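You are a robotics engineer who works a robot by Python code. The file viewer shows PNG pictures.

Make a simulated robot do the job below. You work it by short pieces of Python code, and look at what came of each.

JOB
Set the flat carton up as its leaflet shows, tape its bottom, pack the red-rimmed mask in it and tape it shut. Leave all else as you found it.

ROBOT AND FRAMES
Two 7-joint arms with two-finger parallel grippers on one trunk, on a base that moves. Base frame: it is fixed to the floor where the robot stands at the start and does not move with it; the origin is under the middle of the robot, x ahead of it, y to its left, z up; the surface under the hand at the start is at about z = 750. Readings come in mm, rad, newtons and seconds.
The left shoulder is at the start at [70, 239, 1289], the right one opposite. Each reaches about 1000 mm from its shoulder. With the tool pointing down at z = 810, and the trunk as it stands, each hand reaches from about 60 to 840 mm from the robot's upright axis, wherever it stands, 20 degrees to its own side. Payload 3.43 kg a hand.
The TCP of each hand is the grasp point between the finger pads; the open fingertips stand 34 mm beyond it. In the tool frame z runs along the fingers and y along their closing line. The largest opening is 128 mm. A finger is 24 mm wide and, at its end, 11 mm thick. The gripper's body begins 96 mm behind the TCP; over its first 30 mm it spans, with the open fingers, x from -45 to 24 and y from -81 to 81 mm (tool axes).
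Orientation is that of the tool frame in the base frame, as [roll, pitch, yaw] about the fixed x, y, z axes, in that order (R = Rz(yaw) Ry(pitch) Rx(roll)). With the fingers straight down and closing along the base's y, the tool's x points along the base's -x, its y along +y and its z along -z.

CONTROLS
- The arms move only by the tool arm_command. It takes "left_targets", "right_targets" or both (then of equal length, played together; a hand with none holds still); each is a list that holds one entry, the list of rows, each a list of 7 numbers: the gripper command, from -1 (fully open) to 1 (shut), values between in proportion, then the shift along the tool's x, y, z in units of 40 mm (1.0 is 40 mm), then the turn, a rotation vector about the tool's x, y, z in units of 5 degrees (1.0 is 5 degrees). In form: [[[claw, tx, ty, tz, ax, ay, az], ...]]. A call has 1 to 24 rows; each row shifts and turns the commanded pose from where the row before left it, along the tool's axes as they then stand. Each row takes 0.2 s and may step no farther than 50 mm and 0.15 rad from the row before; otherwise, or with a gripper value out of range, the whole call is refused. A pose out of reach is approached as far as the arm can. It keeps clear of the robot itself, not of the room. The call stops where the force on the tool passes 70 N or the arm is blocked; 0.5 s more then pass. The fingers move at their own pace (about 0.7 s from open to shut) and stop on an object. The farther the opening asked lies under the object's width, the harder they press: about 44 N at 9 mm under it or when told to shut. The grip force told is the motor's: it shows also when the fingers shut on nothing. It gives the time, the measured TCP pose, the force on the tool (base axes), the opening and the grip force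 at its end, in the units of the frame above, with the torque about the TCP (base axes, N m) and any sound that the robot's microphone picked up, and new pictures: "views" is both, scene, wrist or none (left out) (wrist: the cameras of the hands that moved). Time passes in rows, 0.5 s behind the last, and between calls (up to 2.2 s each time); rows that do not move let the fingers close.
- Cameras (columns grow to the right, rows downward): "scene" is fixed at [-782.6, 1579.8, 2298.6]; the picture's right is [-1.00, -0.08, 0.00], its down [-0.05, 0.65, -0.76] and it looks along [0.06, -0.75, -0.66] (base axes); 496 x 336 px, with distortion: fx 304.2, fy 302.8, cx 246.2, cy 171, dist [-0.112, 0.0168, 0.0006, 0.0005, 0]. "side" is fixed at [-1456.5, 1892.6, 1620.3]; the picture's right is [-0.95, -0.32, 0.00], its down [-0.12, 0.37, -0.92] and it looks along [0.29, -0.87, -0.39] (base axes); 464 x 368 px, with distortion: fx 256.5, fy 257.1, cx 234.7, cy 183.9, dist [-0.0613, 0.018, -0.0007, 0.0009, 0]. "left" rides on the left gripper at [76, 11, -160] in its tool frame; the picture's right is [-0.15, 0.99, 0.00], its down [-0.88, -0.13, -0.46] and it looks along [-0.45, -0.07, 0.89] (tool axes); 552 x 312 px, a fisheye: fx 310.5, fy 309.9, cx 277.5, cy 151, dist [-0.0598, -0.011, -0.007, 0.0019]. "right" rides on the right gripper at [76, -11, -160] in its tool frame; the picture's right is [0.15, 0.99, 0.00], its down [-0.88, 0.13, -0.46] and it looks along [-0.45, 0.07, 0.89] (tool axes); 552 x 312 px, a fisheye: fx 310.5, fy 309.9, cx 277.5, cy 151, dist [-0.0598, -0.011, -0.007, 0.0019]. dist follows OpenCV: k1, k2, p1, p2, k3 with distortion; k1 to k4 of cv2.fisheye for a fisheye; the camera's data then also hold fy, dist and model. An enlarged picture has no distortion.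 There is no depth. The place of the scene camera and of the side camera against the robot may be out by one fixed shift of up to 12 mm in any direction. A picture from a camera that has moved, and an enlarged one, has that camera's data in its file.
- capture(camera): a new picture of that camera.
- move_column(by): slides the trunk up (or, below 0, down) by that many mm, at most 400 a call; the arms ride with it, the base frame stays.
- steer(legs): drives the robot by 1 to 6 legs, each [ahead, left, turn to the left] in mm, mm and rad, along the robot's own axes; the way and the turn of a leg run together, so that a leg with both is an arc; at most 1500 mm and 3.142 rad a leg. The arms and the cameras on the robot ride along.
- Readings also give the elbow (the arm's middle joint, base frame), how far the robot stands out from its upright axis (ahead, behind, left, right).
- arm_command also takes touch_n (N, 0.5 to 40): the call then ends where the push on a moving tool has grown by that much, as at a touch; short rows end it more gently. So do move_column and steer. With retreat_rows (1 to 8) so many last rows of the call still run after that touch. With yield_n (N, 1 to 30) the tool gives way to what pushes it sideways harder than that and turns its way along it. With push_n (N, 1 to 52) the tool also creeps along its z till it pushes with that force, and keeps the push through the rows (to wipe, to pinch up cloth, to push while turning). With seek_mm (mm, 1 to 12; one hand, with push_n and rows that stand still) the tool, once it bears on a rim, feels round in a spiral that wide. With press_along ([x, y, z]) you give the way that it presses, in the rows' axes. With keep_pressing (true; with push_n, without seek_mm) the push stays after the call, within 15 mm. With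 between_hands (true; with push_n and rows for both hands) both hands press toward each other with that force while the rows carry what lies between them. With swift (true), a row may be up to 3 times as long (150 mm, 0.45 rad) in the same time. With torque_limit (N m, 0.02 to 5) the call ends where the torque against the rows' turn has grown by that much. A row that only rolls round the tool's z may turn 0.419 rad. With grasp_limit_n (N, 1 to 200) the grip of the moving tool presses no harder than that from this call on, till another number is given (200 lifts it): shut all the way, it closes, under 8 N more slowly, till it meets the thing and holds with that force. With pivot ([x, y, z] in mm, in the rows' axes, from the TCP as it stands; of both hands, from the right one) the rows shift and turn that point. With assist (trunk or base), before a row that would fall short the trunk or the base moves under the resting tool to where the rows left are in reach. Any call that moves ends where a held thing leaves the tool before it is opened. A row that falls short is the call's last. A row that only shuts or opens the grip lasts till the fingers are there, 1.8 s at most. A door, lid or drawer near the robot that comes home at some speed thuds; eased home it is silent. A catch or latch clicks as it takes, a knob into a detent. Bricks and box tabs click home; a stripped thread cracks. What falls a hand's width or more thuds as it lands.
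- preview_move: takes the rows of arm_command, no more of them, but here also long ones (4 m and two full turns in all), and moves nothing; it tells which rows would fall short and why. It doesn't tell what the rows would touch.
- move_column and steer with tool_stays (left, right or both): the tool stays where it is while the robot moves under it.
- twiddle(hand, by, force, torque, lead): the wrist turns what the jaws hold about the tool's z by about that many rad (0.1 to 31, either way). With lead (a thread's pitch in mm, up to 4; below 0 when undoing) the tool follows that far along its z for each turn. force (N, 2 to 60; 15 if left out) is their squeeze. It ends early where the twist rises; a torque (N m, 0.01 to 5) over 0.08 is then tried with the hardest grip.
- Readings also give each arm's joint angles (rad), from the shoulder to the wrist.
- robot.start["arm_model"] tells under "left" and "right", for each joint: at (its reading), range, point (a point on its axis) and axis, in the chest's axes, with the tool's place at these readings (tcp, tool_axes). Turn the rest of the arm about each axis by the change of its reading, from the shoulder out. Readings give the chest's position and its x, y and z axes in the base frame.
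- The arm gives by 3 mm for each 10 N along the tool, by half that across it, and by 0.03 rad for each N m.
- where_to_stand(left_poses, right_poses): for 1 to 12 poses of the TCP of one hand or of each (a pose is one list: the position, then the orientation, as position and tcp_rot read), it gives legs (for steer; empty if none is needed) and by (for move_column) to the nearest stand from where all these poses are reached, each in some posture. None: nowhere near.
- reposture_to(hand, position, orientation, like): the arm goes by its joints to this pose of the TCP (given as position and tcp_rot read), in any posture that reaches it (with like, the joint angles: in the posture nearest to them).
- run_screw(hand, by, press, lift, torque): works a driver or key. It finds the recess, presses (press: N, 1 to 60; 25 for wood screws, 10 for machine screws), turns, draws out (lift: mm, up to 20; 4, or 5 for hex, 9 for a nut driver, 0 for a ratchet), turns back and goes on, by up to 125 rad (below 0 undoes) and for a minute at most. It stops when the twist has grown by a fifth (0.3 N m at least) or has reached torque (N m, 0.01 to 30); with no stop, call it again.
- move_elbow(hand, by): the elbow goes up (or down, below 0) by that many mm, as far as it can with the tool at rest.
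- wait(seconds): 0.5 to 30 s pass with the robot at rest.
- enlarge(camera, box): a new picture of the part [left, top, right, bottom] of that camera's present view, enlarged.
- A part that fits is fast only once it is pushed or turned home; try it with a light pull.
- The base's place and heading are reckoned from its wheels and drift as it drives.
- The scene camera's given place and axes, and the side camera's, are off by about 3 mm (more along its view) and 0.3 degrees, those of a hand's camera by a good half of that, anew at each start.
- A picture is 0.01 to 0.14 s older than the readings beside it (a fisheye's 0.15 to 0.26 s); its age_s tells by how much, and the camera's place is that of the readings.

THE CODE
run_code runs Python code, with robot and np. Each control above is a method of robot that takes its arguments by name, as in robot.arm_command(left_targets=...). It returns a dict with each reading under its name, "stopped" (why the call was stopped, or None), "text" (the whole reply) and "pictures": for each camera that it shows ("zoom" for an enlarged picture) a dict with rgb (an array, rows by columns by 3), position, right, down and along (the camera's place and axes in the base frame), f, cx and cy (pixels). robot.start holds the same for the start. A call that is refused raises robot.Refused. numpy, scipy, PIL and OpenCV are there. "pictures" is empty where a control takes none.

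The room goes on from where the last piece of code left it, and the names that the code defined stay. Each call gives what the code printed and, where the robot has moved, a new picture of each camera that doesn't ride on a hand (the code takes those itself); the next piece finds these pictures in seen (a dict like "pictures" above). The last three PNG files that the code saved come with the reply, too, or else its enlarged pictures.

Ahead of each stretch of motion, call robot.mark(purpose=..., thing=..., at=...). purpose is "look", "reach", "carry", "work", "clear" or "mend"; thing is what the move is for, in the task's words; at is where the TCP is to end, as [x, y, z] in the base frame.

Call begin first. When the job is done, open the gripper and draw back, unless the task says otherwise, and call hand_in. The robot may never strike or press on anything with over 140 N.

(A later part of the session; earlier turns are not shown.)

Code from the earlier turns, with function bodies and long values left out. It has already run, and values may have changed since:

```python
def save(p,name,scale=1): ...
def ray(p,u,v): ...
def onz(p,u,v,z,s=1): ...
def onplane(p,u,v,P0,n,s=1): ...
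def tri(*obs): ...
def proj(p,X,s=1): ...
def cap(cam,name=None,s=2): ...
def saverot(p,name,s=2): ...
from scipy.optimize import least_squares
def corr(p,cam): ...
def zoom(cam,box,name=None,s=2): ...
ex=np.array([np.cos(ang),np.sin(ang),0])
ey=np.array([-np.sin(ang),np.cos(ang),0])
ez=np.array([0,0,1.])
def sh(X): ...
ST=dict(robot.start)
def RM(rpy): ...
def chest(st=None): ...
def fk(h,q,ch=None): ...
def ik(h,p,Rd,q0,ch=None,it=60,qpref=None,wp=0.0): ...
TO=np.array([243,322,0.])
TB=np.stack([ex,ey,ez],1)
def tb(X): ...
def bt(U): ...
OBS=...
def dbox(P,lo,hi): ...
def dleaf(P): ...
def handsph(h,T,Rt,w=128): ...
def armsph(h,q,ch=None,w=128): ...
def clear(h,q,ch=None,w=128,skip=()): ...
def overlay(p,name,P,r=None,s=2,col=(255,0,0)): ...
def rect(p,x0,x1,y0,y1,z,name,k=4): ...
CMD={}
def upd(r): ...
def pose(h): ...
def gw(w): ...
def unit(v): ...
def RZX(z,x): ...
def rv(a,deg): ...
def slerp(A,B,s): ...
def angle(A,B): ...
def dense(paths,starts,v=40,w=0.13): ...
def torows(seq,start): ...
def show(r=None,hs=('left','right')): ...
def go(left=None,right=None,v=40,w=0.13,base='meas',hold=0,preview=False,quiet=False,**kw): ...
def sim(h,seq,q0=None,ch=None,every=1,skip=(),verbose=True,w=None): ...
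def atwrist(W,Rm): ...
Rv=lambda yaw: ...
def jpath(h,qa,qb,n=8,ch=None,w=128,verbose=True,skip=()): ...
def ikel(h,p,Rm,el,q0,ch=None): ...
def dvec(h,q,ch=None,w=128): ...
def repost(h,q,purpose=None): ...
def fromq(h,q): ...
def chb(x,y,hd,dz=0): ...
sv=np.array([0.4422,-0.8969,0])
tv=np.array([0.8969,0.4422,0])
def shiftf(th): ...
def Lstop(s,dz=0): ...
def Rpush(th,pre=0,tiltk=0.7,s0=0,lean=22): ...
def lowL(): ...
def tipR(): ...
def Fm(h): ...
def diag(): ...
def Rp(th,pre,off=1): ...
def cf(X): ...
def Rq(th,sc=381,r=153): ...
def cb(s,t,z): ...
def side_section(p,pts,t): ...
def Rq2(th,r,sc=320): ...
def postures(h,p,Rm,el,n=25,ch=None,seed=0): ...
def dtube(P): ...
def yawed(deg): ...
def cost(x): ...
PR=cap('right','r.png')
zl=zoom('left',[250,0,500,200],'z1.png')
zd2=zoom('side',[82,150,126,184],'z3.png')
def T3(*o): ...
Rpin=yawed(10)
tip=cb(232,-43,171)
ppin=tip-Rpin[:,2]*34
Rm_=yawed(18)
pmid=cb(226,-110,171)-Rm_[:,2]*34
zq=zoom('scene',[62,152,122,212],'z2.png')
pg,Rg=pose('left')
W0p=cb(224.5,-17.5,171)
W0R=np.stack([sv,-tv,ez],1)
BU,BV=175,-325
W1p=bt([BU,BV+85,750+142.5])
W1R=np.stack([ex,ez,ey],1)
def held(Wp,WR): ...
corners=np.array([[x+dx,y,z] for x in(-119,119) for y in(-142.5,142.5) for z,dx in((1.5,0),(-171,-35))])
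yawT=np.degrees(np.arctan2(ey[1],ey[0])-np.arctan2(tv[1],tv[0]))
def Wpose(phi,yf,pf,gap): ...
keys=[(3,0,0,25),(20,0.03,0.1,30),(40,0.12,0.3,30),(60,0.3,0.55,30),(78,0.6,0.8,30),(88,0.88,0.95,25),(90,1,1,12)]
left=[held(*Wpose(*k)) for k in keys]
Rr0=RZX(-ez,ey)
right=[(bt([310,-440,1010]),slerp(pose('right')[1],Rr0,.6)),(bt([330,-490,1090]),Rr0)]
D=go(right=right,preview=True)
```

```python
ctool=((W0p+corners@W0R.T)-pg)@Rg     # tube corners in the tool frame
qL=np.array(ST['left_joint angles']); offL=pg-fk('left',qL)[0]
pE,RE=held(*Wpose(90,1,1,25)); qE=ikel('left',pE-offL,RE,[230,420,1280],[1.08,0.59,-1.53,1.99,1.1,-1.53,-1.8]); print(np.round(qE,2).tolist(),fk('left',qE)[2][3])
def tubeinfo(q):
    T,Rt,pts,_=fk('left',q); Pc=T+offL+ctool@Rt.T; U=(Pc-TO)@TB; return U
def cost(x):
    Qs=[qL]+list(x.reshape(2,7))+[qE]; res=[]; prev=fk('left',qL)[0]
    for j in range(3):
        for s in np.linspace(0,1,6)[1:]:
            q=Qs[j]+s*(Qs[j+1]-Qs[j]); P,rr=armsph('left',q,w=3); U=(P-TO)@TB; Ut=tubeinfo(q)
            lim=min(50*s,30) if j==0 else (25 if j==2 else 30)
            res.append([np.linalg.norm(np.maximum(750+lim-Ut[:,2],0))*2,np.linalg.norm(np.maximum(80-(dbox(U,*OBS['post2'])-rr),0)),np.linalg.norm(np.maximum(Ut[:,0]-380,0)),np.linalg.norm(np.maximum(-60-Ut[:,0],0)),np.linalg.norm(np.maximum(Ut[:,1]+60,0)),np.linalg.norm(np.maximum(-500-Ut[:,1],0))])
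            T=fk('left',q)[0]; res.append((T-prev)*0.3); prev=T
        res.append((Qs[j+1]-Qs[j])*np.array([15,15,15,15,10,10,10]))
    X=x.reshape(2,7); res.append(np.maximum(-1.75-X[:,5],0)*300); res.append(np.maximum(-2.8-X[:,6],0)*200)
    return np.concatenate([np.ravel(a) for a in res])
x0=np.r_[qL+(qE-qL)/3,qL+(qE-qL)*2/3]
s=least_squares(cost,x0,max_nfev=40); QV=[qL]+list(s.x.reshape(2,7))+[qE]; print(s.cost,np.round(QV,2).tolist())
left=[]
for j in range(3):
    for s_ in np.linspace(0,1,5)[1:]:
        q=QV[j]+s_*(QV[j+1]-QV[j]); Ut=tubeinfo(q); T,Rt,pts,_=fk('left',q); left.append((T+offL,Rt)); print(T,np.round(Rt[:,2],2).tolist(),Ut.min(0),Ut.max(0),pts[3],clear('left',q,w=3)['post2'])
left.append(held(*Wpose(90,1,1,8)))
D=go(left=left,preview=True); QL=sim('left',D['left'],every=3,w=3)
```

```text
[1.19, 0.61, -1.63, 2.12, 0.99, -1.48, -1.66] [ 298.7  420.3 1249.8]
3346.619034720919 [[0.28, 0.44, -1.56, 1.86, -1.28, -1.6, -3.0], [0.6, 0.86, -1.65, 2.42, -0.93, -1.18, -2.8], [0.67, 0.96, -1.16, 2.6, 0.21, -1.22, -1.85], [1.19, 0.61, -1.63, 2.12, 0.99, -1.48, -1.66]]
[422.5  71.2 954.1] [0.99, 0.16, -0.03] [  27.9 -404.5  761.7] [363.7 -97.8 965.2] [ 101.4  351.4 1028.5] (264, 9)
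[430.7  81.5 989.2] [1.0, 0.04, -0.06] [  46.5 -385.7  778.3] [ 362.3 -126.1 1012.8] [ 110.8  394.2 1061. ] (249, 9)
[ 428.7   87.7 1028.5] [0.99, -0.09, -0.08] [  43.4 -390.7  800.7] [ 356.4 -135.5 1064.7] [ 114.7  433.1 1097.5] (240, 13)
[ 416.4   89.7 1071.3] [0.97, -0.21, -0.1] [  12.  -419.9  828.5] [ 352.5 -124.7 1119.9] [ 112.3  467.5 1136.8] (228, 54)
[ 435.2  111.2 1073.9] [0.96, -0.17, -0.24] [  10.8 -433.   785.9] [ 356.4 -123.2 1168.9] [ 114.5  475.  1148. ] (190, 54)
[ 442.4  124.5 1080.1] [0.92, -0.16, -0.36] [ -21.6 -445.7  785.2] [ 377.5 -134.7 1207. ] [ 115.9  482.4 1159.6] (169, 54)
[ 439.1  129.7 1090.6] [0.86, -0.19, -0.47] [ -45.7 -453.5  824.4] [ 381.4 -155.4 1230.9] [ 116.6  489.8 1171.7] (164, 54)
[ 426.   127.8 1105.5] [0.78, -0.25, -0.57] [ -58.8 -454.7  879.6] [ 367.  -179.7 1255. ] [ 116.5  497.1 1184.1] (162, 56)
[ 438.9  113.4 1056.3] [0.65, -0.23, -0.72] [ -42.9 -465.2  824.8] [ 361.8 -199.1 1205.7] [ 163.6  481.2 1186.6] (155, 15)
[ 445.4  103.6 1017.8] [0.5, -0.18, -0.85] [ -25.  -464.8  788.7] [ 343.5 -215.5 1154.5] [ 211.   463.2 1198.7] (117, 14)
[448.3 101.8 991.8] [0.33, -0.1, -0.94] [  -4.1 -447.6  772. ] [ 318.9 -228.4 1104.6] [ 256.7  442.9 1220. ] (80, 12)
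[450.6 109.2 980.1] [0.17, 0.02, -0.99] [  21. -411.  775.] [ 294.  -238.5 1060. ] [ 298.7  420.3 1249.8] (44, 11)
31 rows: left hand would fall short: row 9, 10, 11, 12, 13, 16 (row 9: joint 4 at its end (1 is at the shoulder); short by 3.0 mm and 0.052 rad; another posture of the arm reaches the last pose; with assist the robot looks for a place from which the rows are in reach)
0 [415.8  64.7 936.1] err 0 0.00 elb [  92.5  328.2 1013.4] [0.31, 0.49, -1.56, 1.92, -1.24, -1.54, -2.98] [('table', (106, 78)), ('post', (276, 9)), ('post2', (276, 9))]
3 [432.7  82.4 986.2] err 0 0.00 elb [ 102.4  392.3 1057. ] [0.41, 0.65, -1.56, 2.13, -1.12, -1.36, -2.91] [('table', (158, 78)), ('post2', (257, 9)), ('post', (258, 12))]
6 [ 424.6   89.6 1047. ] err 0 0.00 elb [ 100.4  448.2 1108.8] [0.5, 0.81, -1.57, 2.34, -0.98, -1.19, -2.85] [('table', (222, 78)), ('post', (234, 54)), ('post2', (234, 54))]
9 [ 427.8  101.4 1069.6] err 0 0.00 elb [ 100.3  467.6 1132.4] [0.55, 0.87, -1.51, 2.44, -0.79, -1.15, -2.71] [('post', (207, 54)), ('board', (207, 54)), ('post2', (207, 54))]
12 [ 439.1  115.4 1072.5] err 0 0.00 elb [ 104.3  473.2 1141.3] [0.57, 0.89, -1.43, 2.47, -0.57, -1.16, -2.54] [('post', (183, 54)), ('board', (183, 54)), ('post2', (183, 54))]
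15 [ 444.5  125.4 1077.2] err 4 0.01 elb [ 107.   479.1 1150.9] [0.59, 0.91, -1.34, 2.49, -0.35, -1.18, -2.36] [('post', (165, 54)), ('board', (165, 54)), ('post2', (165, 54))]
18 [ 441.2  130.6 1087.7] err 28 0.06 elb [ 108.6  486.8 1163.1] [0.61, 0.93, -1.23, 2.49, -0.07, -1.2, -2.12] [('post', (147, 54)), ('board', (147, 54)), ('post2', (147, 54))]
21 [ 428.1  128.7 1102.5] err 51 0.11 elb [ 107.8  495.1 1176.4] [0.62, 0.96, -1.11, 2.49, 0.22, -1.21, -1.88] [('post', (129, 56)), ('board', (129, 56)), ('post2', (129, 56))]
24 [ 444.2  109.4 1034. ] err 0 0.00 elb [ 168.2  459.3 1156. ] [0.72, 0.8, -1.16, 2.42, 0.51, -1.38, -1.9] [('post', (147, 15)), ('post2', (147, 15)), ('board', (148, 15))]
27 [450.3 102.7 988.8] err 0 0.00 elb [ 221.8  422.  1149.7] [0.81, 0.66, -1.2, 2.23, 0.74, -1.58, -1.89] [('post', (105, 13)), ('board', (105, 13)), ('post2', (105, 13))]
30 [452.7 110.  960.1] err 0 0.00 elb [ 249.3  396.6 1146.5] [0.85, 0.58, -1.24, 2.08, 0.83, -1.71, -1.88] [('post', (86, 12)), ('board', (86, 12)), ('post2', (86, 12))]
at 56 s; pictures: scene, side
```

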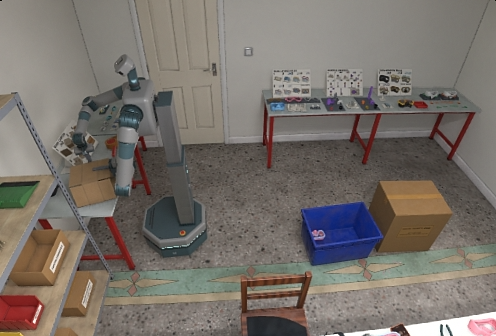

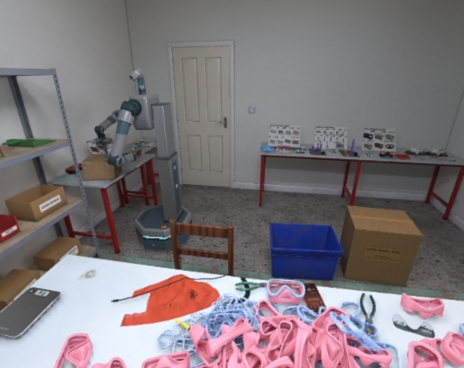

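```python
qE=ikel('left',pE-offL,RE,[200,400,1130],[0.9,0.58,-1.3,2.1,0.85,-1.68,-1.85]); print(np.round(qE,2).tolist())
cost0=cost
def cost2(x):
    X=x.reshape(2,7); return np.r_[cost0(x),np.maximum(X[:,3]-2.33,0)*1000]
s=least_squares(cost2,np.r_[qL+(qE-qL)/3,qL+(qE-qL)*2/3],max_nfev=40); QV=[qL]+list(s.x.reshape(2,7))+[qE]; print(s.cost,np.round(QV,2).tolist())
left=[]
for j in range(3):
    for s_ in np.linspace(0,1,4)[1:]:
        q=QV[j]+s_*(QV[j+1]-QV[j]); Ut=tubeinfo(q); T,Rt,pts,_=fk('left',q); left.append((T+offL,Rt)); print(T,np.round(Rt[:,2],2).tolist(),Ut.min(0),Ut.max(0),pts[3],clear('left',q,w=3)['post2'])
left.append(held(*Wpose(90,1,1,10)))
D=go(left=left,preview=True); QL=sim('left',D['left'],every=3,w=3)
```

```text
[0.77, 0.54, -1.09, 2.12, 0.81, -1.84, -1.94]
1792.8798053967453 [[0.28, 0.44, -1.56, 1.86, -1.28, -1.6, -3.0], [1.03, 0.5, -2.15, 2.34, -0.63, -1.76, -2.89], [1.0, 0.61, -1.27, 2.34, 0.64, -1.76, -2.89], [0.77, 0.54, -1.09, 2.12, 0.81, -1.84, -1.94]]
[436.2  37.3 969.4] [0.99, 0.15, -0.05] [  33.2 -439.2  771.7] [ 371.3 -136.3  982.8] [ 168.6  332.4 1041.2] (200, 9)
[ 446.3   33.2 1003.6] [0.99, 0.03, -0.14] [  44.1 -436.5  792. ] [ 368.  -162.1 1022.7] [ 237.4  357.7 1100.2] (128, 9)
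[ 441.1   51.4 1029.1] [0.97, -0.05, -0.26] [  33.  -417.3  807.9] [ 357.2 -134.5 1052. ] [ 289.5  380.4 1174.3] (73, 9)
[ 478.5   82.2 1030.5] [0.87, 0.12, -0.48] [  19.  -400.   780.1] [ 396.1 -102.  1069.8] [ 285.7  390.1 1180.9] (76, 9)
[ 490.9  102.5 1045.7] [0.71, 0.15, -0.69] [  -4.5 -392.7  773.3] [ 392.2  -97.  1107.3] [ 280.6  401.8 1189.1] (77, 10)
[ 483.6  109.7 1079.6] [0.53, 0.05, -0.85] [ -27.7 -400.1  804.6] [ 353.8 -110.1 1161.3] [ 273.6  415.2 1198.4] (74, 11)
[ 477.   110.6 1046.2] [0.42, 0.05, -0.91] [ -41.  -431.5  779.8] [ 349.4 -137.2 1140. ] [ 264.8  404.3 1172.3] (80, 11)
[ 466.   110.5 1012.8] [0.3, 0.04, -0.95] [ -24.4 -435.4  773.5] [ 330.6 -182.3 1105.2] [ 253.6  393.  1146.9] (88, 11)
[450.6 109.2 980.1] [0.17, 0.02, -0.99] [  21. -411.  775.] [ 294.  -238.5 1060. ] [ 240.2  381.1 1122.4] (98, 12)
28 rows: left hand would fall short: row 10, 11, 12, 13, 14 (row 10: the arm would meet the other arm; short by 19.0 mm and 0.227 rad; another posture of the arm reaches the last pose; with assist the robot looks for a place from which the rows are in reach)
0 [422.6  47.8 943.7] err 0 0.00 elb [ 128.9  320.9 1019.6] [0.41, 0.45, -1.67, 1.93, -1.17, -1.63, -2.98] [('table', (115, 78)), ('post', (241, 9)), ('post2', (241, 9))]
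3 [ 448.4   34.  1000.6] err 0 0.00 elb [ 209.8  361.8 1083.3] [0.7, 0.51, -1.85, 2.17, -0.88, -1.62, -2.98] [('post', (155, 9)), ('post2', (155, 9)), ('board', (158, 9))]
6 [ 455.6   62.6 1026.6] err 0 0.00 elb [ 261.9  392.5 1155.1] [0.94, 0.56, -1.95, 2.34, -0.53, -1.7, -2.97] [('board', (99, 9)), ('post2', (99, 9)), ('post', (102, 9))]
9 [ 484.7   89.8 1032.6] err 0 0.00 elb [ 275.8  395.6 1174.9] [0.99, 0.56, -1.72, 2.34, -0.08, -1.75, -2.92] [('board', (85, 9)), ('post2', (85, 9)), ('post', (89, 9))]
12 [ 490.6  105.8 1054. ] err 0 0.00 elb [ 280.9  409.2 1199.8] [1.03, 0.59, -1.49, 2.34, 0.36, -1.74, -2.87] [('post', (74, 10)), ('post2', (74, 10)), ('board', (76, 10))]
15 [ 484.1  110.8 1068.3] err 0 0.00 elb [ 277.6  418.5 1209.3] [1.04, 0.62, -1.33, 2.31, 0.67, -1.73, -2.76] [('post', (69, 11)), ('post2', (69, 11)), ('board', (77, 10))]
18 [ 479.1  111.5 1043.2] err 0 0.00 elb [ 268.3  409.4 1183.2] [0.96, 0.6, -1.26, 2.26, 0.71, -1.75, -2.55] [('post', (76, 11)), ('post2', (76, 11)), ('board', (77, 11))]
21 [ 470.8  111.4 1018.2] err 0 0.00 elb [ 258.6  398.  1157.7] [0.88, 0.57, -1.19, 2.2, 0.74, -1.79, -2.33] [('post', (83, 11)), ('board', (83, 11)), ('post2', (83, 11))]
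24 [460.4 110.7 993.5] err 0 0.00 elb [ 246.9  386.  1133.1] [0.8, 0.55, -1.12, 2.15, 0.77, -1.82, -2.11] [('post', (93, 12)), ('board', (93, 12)), ('post2', (93, 12))]
27 [452.7 110.  962.1] err 0 0.00 elb [ 231.8  377.7 1112.3] [0.73, 0.53, -1.08, 2.09, 0.77, -1.81, -1.98] [('post', (104, 12)), ('board', (104, 12)), ('post2', (104, 12))]
at 56 s; pictures: scene, side
```

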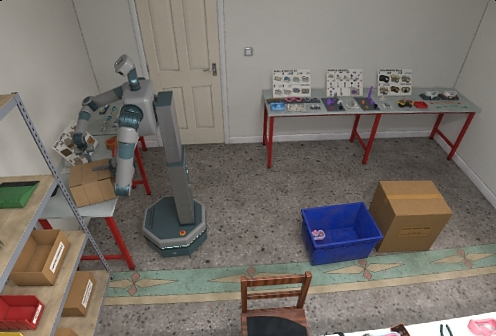

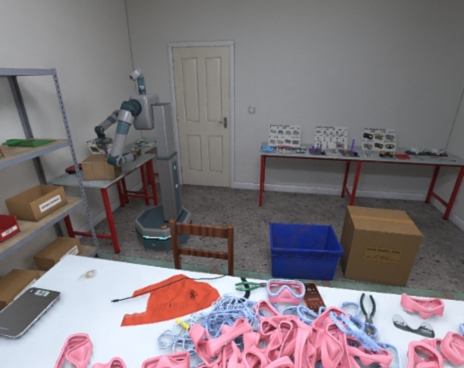

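```python
right=[(bt([290,-440,1000]),slerp(pose('right')[1],Rr0,.6)),(bt([310,-520,1080]),Rr0)]
robot.mark(purpose='clear',thing='carton',at=right[-1][0].tolist())
r=go(right=right,v=42)
D=go(left=left,preview=True)
zq=zoom('scene',[62,152,122,212],'z2.png')
```

```text
t 57.6 stopped: None {"right joints allow a turn about the tool's z of": [3.316, -2.618]}
  right [ 623.9 -147.9 1078.1] z [0.0, -0.0, -1.0] x [-0.15, 0.99, -0.0] F [0.2, -0.3, -0.6] T [-0.02, 0.03, -0.02] w 0.0 33.8 elb [512.7, -467.8, 1335.1] q [1.42, 0.6, -1.54, 1.74, -1.71, 1.54, -0.37]
28 rows: every row is in reach
at 58 s; pictures: scene, side, z2.png
```

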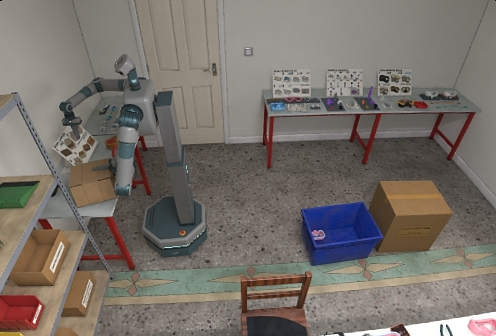

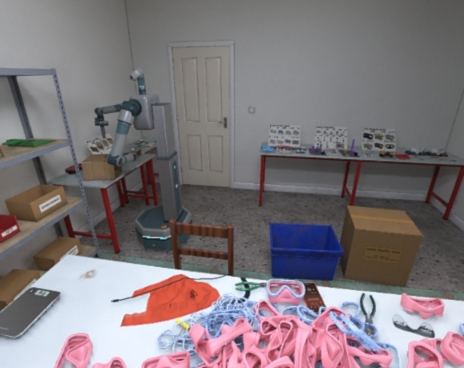

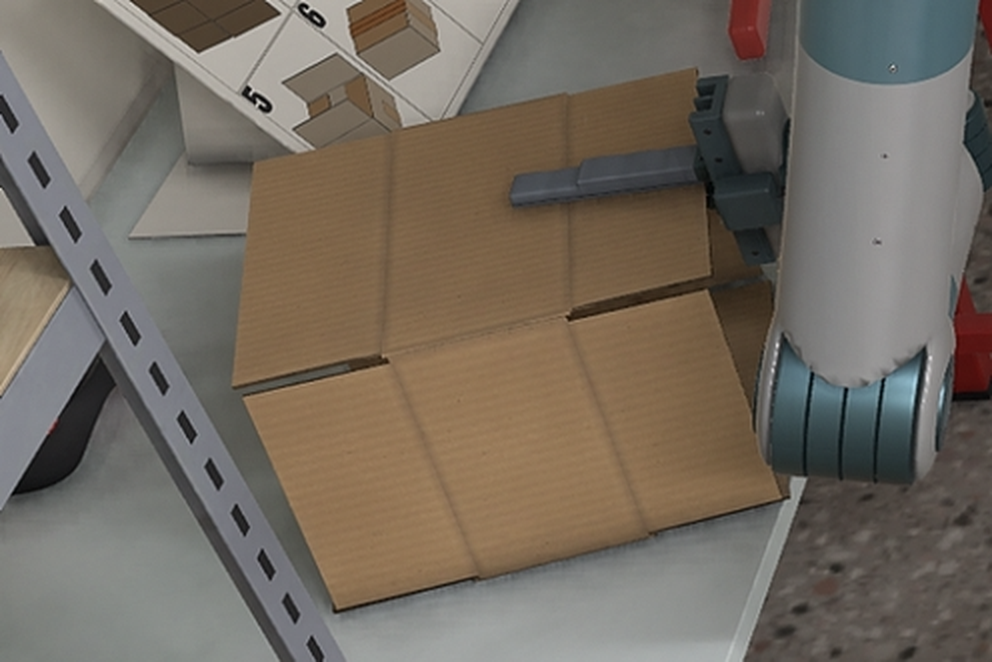

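```python
left[-1]=held(*Wpose(90,1,1,18)); del left[-2]
robot.mark(purpose='carry',thing='carton: stand the tube upright',at=held(*Wpose(90,1,1,0))[0].tolist())
r=go(left=left,v=35,w=0.125,hold=0)
print(CMD['left'][0],clear('left',ST['left_joint angles'],w=3))
zq=zoom('scene',[62,135,132,205],'z2.png'); zd2=zoom('side',[78,128,148,188],'z1.png'); PL=cap('left','l.png')
```

```text
t 64.0 stopped: None {"left joints allow a turn about the tool's z of": [1.745, -5.061]}
  left [453.8 112.  969.2] z [0.17, 0.03, -0.98] x [0.97, 0.14, 0.18] F [0.2, 0.6, -1.5] T [0.09, -0.06, -0.02] w 3.1 43.9 elb [273.1, 414.0, 1190.3] q [1.0, 0.61, -1.42, 2.13, 0.9, -1.62, -1.76]
[452.7 110.  970.1] {'post': (67, 12), 'board': (68, 12), 'top': (416, 9), 'pan': (159, 10), 'low': (298, 36), 'wall': (365, 83), 'table': (188, 52), 'rpost': (416, 83), 'post2': (67, 12), 'pan2': (191, 9), 'leaf': (320, 53)}
at 64 s; pictures: scene, side, z2.png, z1.png, l.png
```

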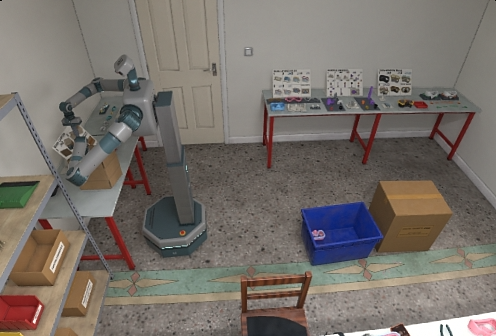

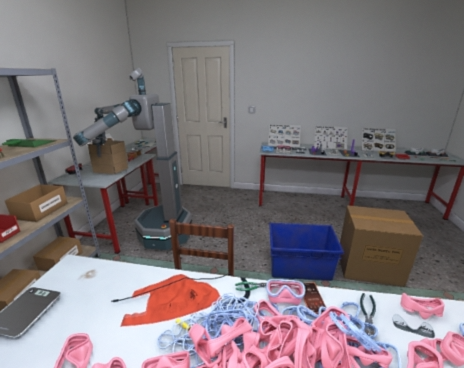

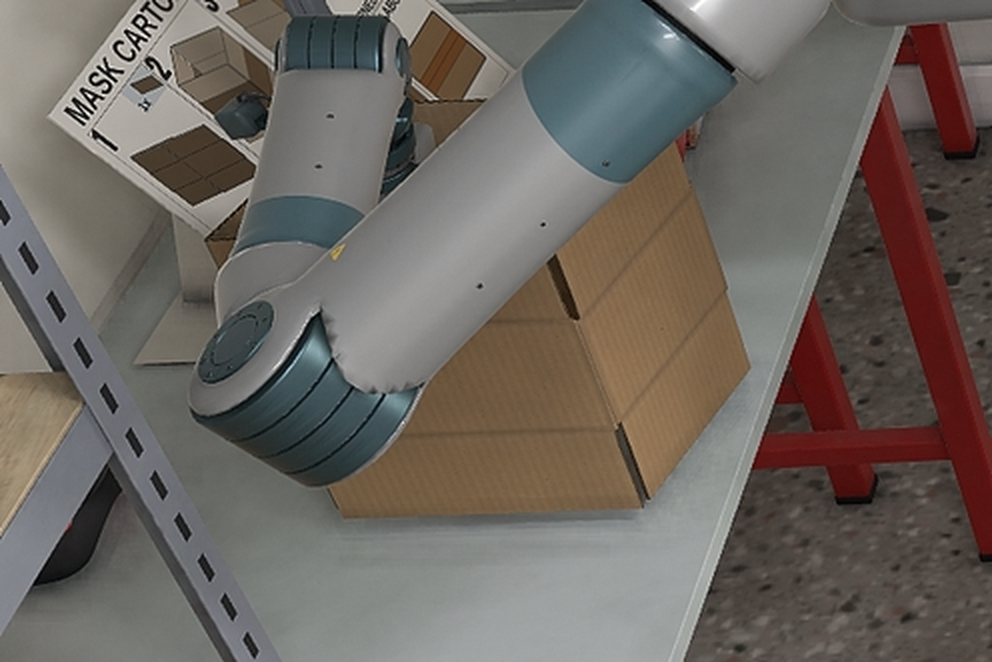

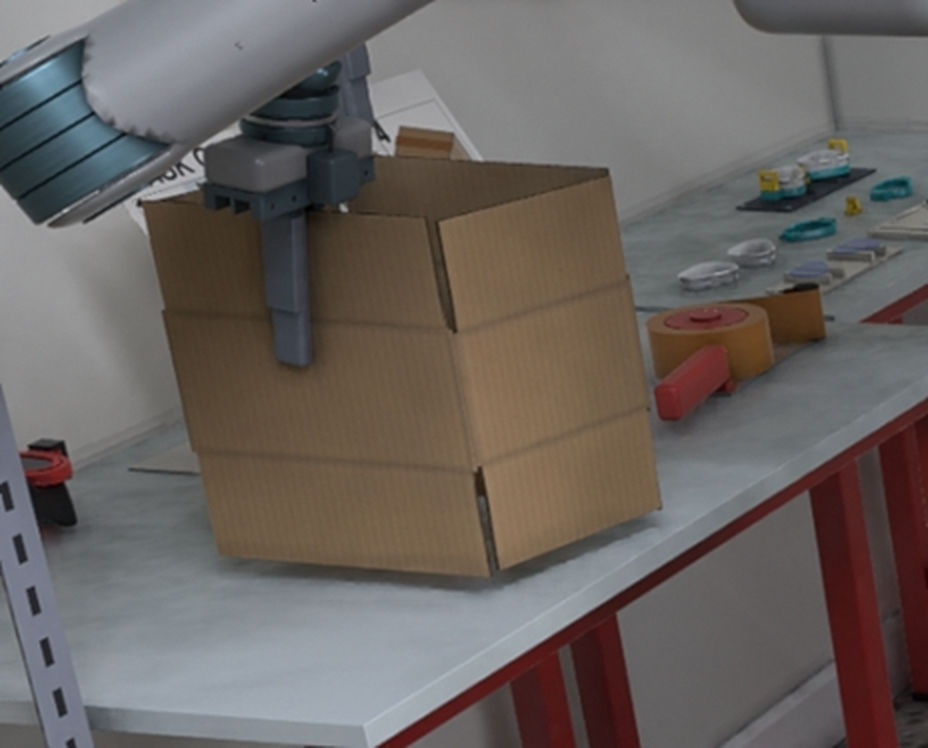

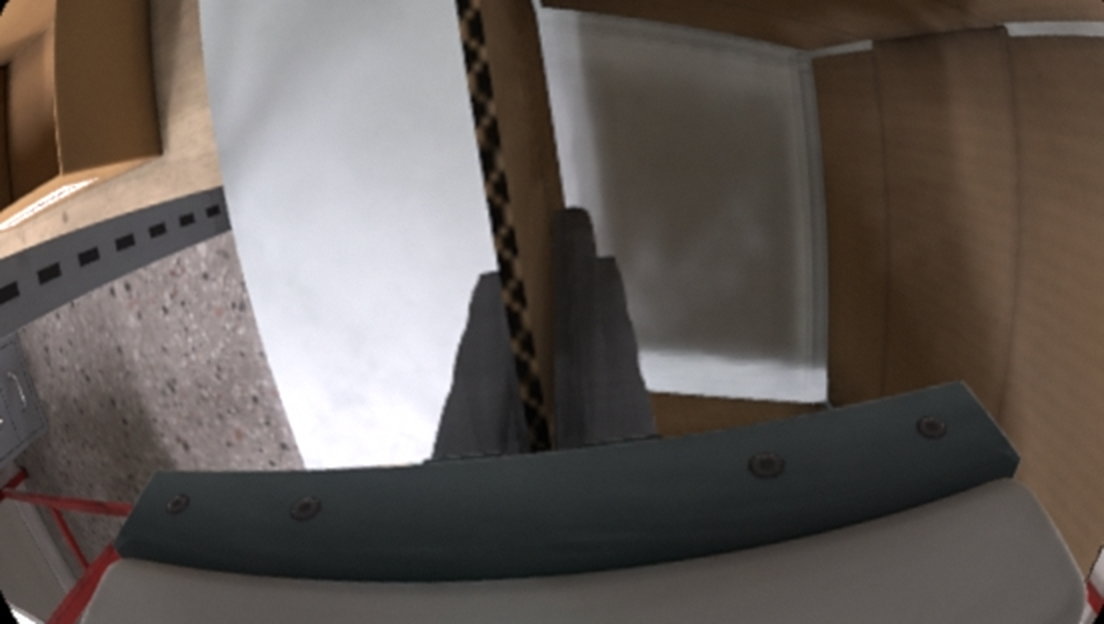

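```python
def TT(*o): X,r=tri(*o); return tb(X),np.round(r,1)
print('NL bottom',TT((zq,642,507,2),(zd2,492,575,2)))
print('NR bottom',TT((zq,750,367,2),(zd2,661,507,2)))
print('FL bottom',TT((zq,344,517,2),(zd2,220,552,2)))
for n,uv in dict(FR=(808,54),FL=(541,6),NR=(828,402)).items(): print(n,tb(onz(PL,*uv,768,2)))
PR=cap('right','r.png')
```

```text
NL bottom (array([  57.9, -240.2,  770.6]), array([0.8, 0.8]))
NR bottom (array([  13.2, -404.5,  772.5]), array([0., 0.]))
FL bottom (array([ 287.9, -237.7,  776.3]), array([0.4, 0.4]))
FR [ 251.7 -406.2  768. ]
FL [ 296.7 -244.   768. ]
NR [  11.  -407.2  768. ]
at 64 s; pictures: r.png
```

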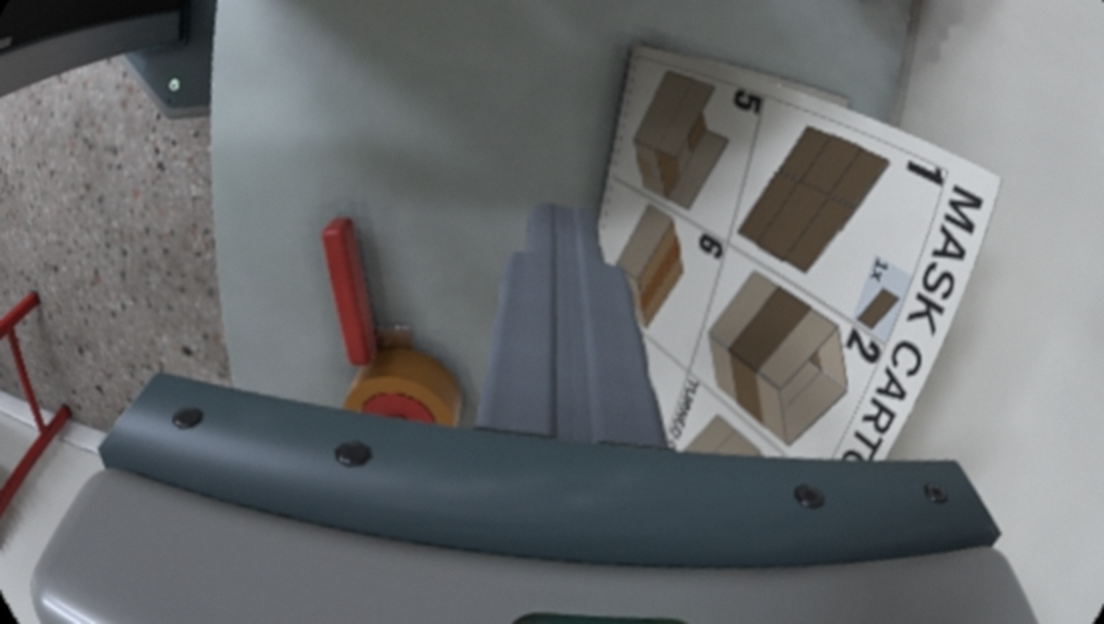

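```python
p0,R0=CMD['left']; Rt_=rv(ex,1.0)@R0
print('right side moves by',(rv(ex,1.0)@(-ey*170))[2])
r=go(left=[(p0+ex*45-ez*8,Rt_)],v=25,base='cmd',quiet=True)
r=go(left=[(p0+ex*45-ez*24,Rt_)],v=3,base='cmd',touch_n=3)
print(tb(pose('left')[0]),held(*Wpose(90,1,1,0))[0])
zd2=zoom('side',[78,128,148,188],'z1.png');
```

```text
right side moves by -2.9669090943381975
t 66.7 stopped: stopped in row 6 (left hand): the force on the tool changed by as much as was asked; the commanded pose now lies on the row's line, as far along as the tool got {"left joints allow a turn about the tool's z of": [1.571, -5.411], 'stopped in row 6 (left hand)': "the force on the tool changed by as much as was asked; the commanded pose now lies on the row's line, as far along as the tool got"}
  left [496.2 116.3 950.1] z [0.16, 0.03, -0.99] x [0.98, 0.14, 0.17] F [0.2, 0.2, -0.5] T [-0.15, 0.21, -0.02] w 3.1 43.8 elb [285.5, 404.0, 1191.0] q [1.02, 0.57, -1.42, 1.96, 0.92, -1.56, -1.87]
[ 220.2 -240.7  950.1] [452.7 110.  952.1]
at 67 s; pictures: scene, side, z1.png
```

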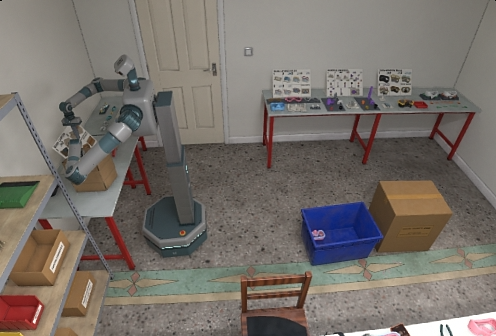

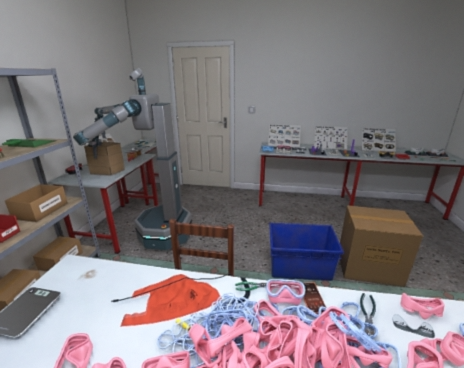

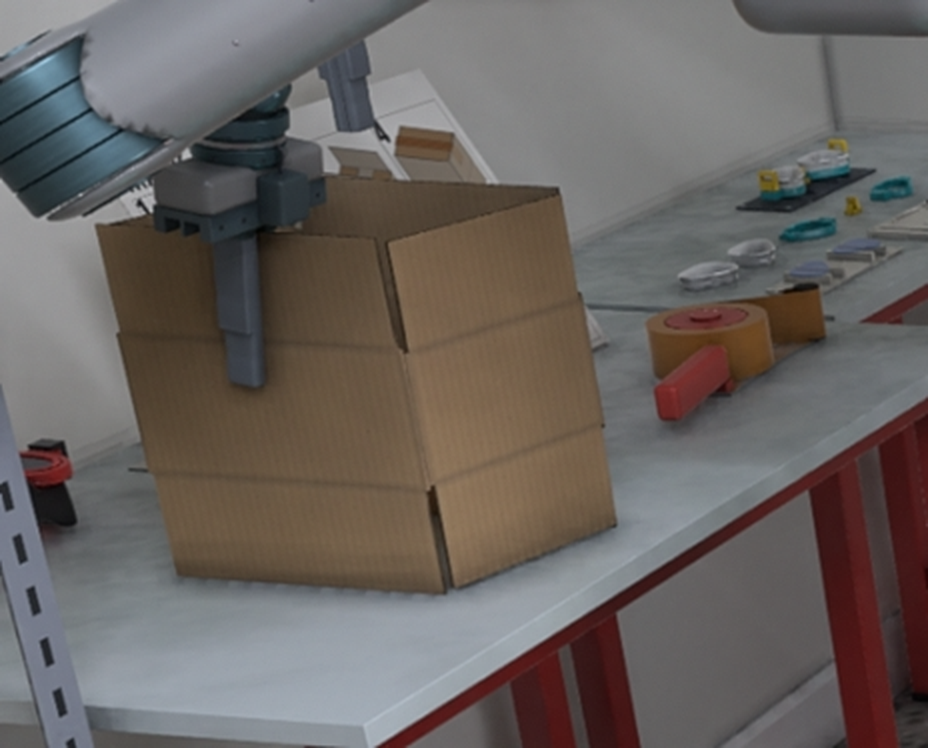

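```python
p1,R1=pose('left')
robot.mark(purpose='work',thing='carton: square the tube',at=(p1-ex*48+ey*6).tolist())
r=go(left=[(p1-ex*8+ey*2-ez*1,R1),(p1-ex*24+ey*4.5-ez*1,R1),(p1-ex*48+ey*6-ez*1,R1)],v=12,hold=2)
zd2=zoom('side',[78,128,148,188],'z1.png'); PL=cap('left','l.png')
```

```text
t 68.4 stopped: None {'left_mean force': [1.21, 0.09, 2.67], 'right_mean force': [0.07, -0.29, -0.33], "left joints allow a turn about the tool's z of": [1.745, -5.236]}
  left [449.4 115.9 950.9] z [0.16, 0.03, -0.99] x [0.98, 0.14, 0.17] F [1.3, 0.1, 2.6] T [-0.26, 0.17, 0.11] w 3.1 43.8 elb [265.4, 415.1, 1183.1] q [0.98, 0.62, -1.44, 2.1, 0.88, -1.59, -1.78]
at 68 s; pictures: scene, side, z1.png, l.png
```

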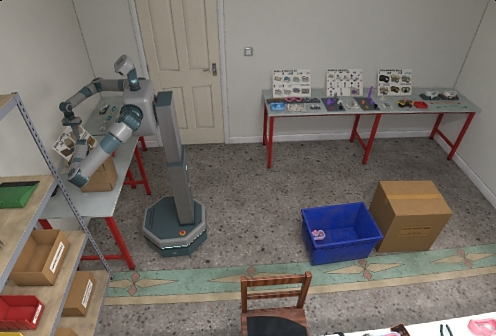

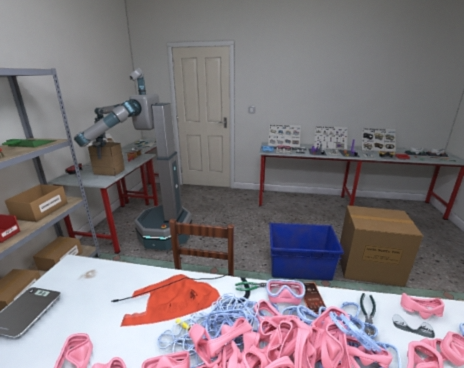

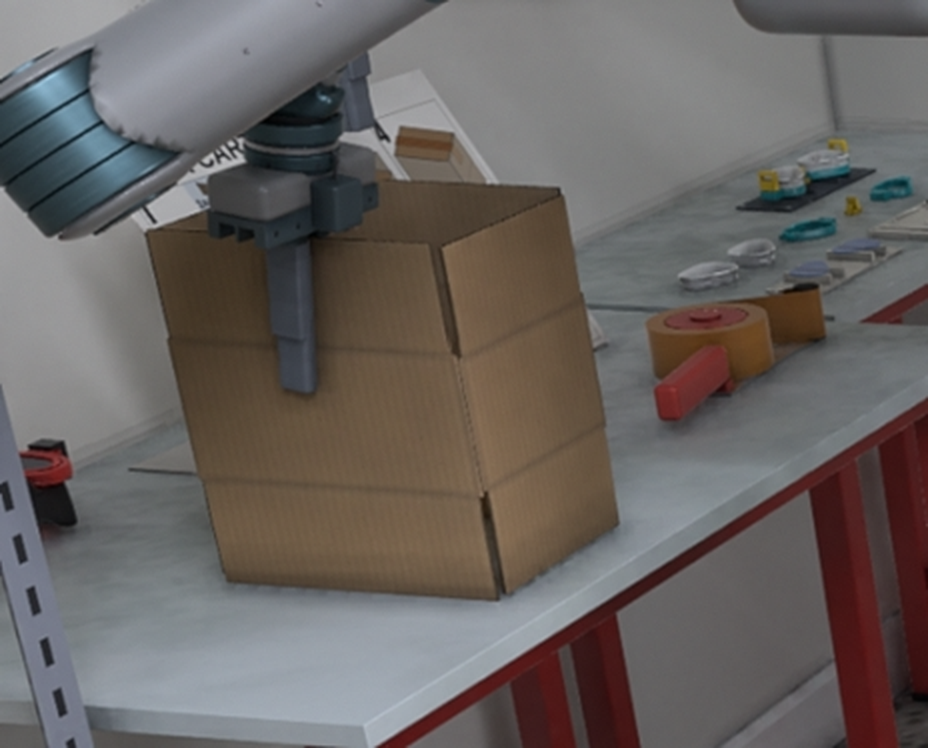

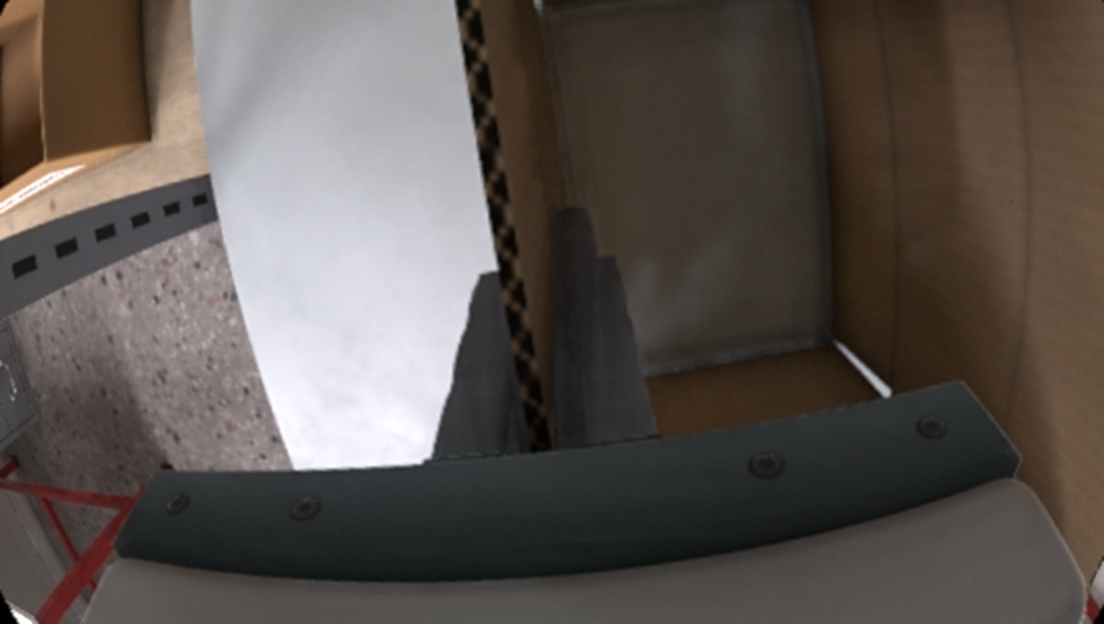

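```python
print([tb(onz(PL,*uv,751,2)) for uv in((833,340),(541,8))])
BX=dict(u=174,v=-321,yaw=0.,zs=945.5,zl=949.,top=950.5)
def bax(): 
    Rz=rv(ez,BX['yaw']); return Rz@ex,Rz@ey
def bp(a,b,z):
    A,Bv=bax(); return bt([BX['u'],BX['v'],0])+A*a+Bv*b+ez*z
def flap_pose(c,d,phi,r,Rm,gap=2.0,hy=10):
    p=np.radians(phi); f=d*np.sin(p)+ez*np.cos(p); n=-d*np.cos(p)+ez*np.sin(p)
    h=12*abs(Rm[:,0]@n)+hy*abs(Rm[:,1]@n)
    return (c+r*f+(gap+h)*n-Rm[:,2]*34,Rm)
def leanR(d,deg,x): l=np.radians(deg); return RZX(d*np.sin(l)-ez*np.cos(l),x)
def short(sg,phi,r,lean=12,gap=2.0,b=0):
    A,Bv=bax(); d=-sg*A
    return flap_pose(bp(sg*117.5,b,BX['zs']),d,phi,r,leanR(d,lean,Bv),gap)
p2,R2=pose('left'); zup=-R2[:,2]
pn,Rn=short(-1,0,68,gap=14,lean=8); pf_,Rf=short(1,0,68,gap=14)
left=[(p2,R2,gw(24)),(p2+zup*75,R2),(p2+zup*140,R2),(pn+ez*45+ey*10,slerp(R2,Rn,.9),1),(pn,Rn)]
right=[None,None,(pf_+ez*30-ey*100+ex*10,slerp(Rr0,Rf,.5)),(pf_+ez*10-ey*20+ex*5,Rf),(pf_,Rf)]
D=go(left=left,right=right,preview=True); QL=sim('left',D['left'],every=2); QR=sim('right',D['right'],every=6)
SH=[(0,68),(15,68),(30,66),(45,62),(60,57),(75,52),(90,48),(110,44),(130,42),(150,40)]
QL2=sim('left',[short(-1,*a,lean=8)+(1,) for a in SH],QL[-1],every=3); QR2=sim('right',[short(1,*a)+(1,) for a in SH],QR[-1],every=3)
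```

```text
[array([  53.8, -403.5,  751. ]), array([ 289.1, -239. ,  751. ])]
19 rows: left hand would fall short: row 17 (row 17: joint 4 at its end (1 is at the shoulder); short by 14.0 mm and 0.122 rad; another posture of the arm reaches the last pose; with assist the robot looks for a place from which the rows are in reach)
0 [449.4 115.9 950.9] err 0 0.00 elb [ 266.2  414.6 1185.8] [0.98, 0.62, -1.43, 2.08, 0.89, -1.58, -1.79] [('post', (69, 12)), ('board', (69, 12)), ('post2', (69, 12))]
2 [ 437.2  113.7 1024.9] err 0 0.00 elb [ 281.3  421.5 1218. ] [1.07, 0.63, -1.37, 2.21, 1.02, -1.71, -1.72] [('post', (59, 12)), ('post2', (59, 12)), ('board', (71, 11))]
4 [ 430.1  112.5 1067.6] err 0 0.00 elb [ 291.9  422.9 1238.9] [1.13, 0.63, -1.32, 2.27, 1.12, -1.77, -1.67] [('post', (51, 11)), ('post2', (51, 11)), ('board', (77, 10))]
6 [ 416.6  103.4 1089.3] err 0 0.00 elb [ 301.   415.7 1242.6] [1.15, 0.6, -1.28, 2.32, 1.17, -1.83, -1.49] [('post2', (47, 10)), ('post', (48, 11)), ('board', (77, 10))]
8 [ 396.5   86.4 1089.8] err 0 0.00 elb [ 308.1  399.1 1226.5] [1.11, 0.55, -1.26, 2.37, 1.16, -1.9, -1.16] [('post', (46, 10)), ('post2', (46, 10)), ('board', (67, 9))]
10 [ 376.5   69.4 1090.4] err 0 0.00 elb [ 315.   379.2 1208.8] [1.07, 0.5, -1.23, 2.42, 1.16, -1.97, -0.83] [('post2', (48, 9)), ('post', (49, 9)), ('board', (56, 9))]
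12 [ 356.4   52.4 1091. ] err 0 0.00 elb [ 327.1  363.2 1208.4] [1.08, 0.45, -1.27, 2.46, 1.18, -1.99, -0.47] [('post', (39, 9)), ('post2', (39, 9)), ('board', (47, 9))]
14 [ 336.3   35.5 1091.6] err 1 0.01 elb [ 341.3  345.7 1212.6] [1.11, 0.4, -1.33, 2.49, 1.2, -1.99, -0.1] [('post', (29, 9)), ('post2', (29, 9)), ('board', (40, 9))]
16 [ 316.3   18.5 1092.2] err 11 0.04 elb [ 355.6  324.9 1216.2] [1.13, 0.35, -1.38, 2.49, 1.22, -1.99, 0.27] [('post', (26, 9)), ('post2', (26, 9)), ('board', (39, 9))]
18 [ 317.7    8.6 1047.2] err 0 0.00 elb [ 336.5  322.2 1179.5] [1.04, 0.35, -1.45, 2.48, 1.05, -1.96, 0.35] [('post', (44, 9)), ('board', (44, 9)), ('post2', (44, 9))]
0 [ 623.6 -147.7 1079.4] err 0 0.00 elb [ 514.7 -467.1 1331.6] [1.42, 0.59, -1.54, 1.73, -1.7, 1.54, -0.38] [('leaf', (183, 53)), ('wall', (222, 80)), ('table', (295, 37))]
6 [ 632.1  -38.5 1074.9] err 0 0.00 elb [ 534.5 -348.6 1325. ] [1.42, 0.31, -1.53, 1.4, -1.61, 1.59, -0.43] [('leaf', (167, 52)), ('wall', (185, 80)), ('table', (290, 52))]
12 [ 623.     4.3 1064. ] err 0 0.00 elb [ 532.  -301.  1316.7] [1.4, 0.2, -1.53, 1.26, -1.57, 1.6, -0.45] [('leaf', (173, 78)), ('wall', (181, 80)), ('table', (279, 52))]
18 [ 609.    51.9 1046.8] err 0 0.00 elb [ 522.7 -249.8 1305.7] [1.38, 0.08, -1.54, 1.12, -1.56, 1.6, -0.47] [('leaf', (182, 78)), ('wall', (185, 80)), ('board', (248, 83))]
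0 [ 329.6   10.3 1047.2] err 0 0.00 elb [ 336.5  327.1 1184. ] [1.05, 0.36, -1.44, 2.45, 1.06, -1.94, 0.32] [('post', (41, 9)), ('post2', (41, 9)), ('board', (43, 9))]
3 [ 379.1   17.7 1028.7] err 0 0.00 elb [ 330.7  342.9 1190.8] [1.06, 0.4, -1.43, 2.31, 1.02, -1.85, 0.15] [('post', (40, 9)), ('post2', (40, 9)), ('board', (43, 9))]
6 [388.9  19.1 982.6] err 0 0.00 elb [ 315.2  346.9 1171.2] [1.0, 0.42, -1.49, 2.23, 0.92, -1.77, 0.08] [('post', (54, 9)), ('board', (54, 9)), ('post2', (54, 9))]
9 [370.8  16.5 950.2] err 0 0.00 elb [ 300.6  346.1 1151.2] [0.94, 0.43, -1.54, 2.23, 0.83, -1.74, 0.09] [('post', (68, 9)), ('board', (68, 9)), ('post2', (68, 9))]
0 [ 597.2   50.1 1046.8] err 0 0.00 elb [ 523.9 -257.  1304.1] [1.38, 0.1, -1.54, 1.18, -1.56, 1.6, -0.43] [('leaf', (189, 78)), ('wall', (197, 80)), ('board', (248, 83))]
3 [ 547.3   42.7 1027.9] err 0 0.00 elb [ 523.8 -279.2 1287.6] [1.34, 0.15, -1.56, 1.38, -1.59, 1.56, -0.28] [('leaf', (211, 78)), ('table', (243, 52)), ('board', (246, 83))]
6 [538.   41.3 982.8] err 0 0.00 elb [ 516.9 -278.9 1262. ] [1.28, 0.14, -1.59, 1.37, -1.64, 1.51, -0.28] [('table', (198, 52)), ('leaf', (198, 78)), ('board', (244, 83))]
9 [555.9  44.  949.9] err 0 0.00 elb [ 510.  -266.8 1246.8] [1.24, 0.11, -1.61, 1.25, -1.66, 1.47, -0.37] [('table', (165, 52)), ('leaf', (171, 78)), ('wall', (238, 80))]
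at 68 s; pictures: scene, side
```

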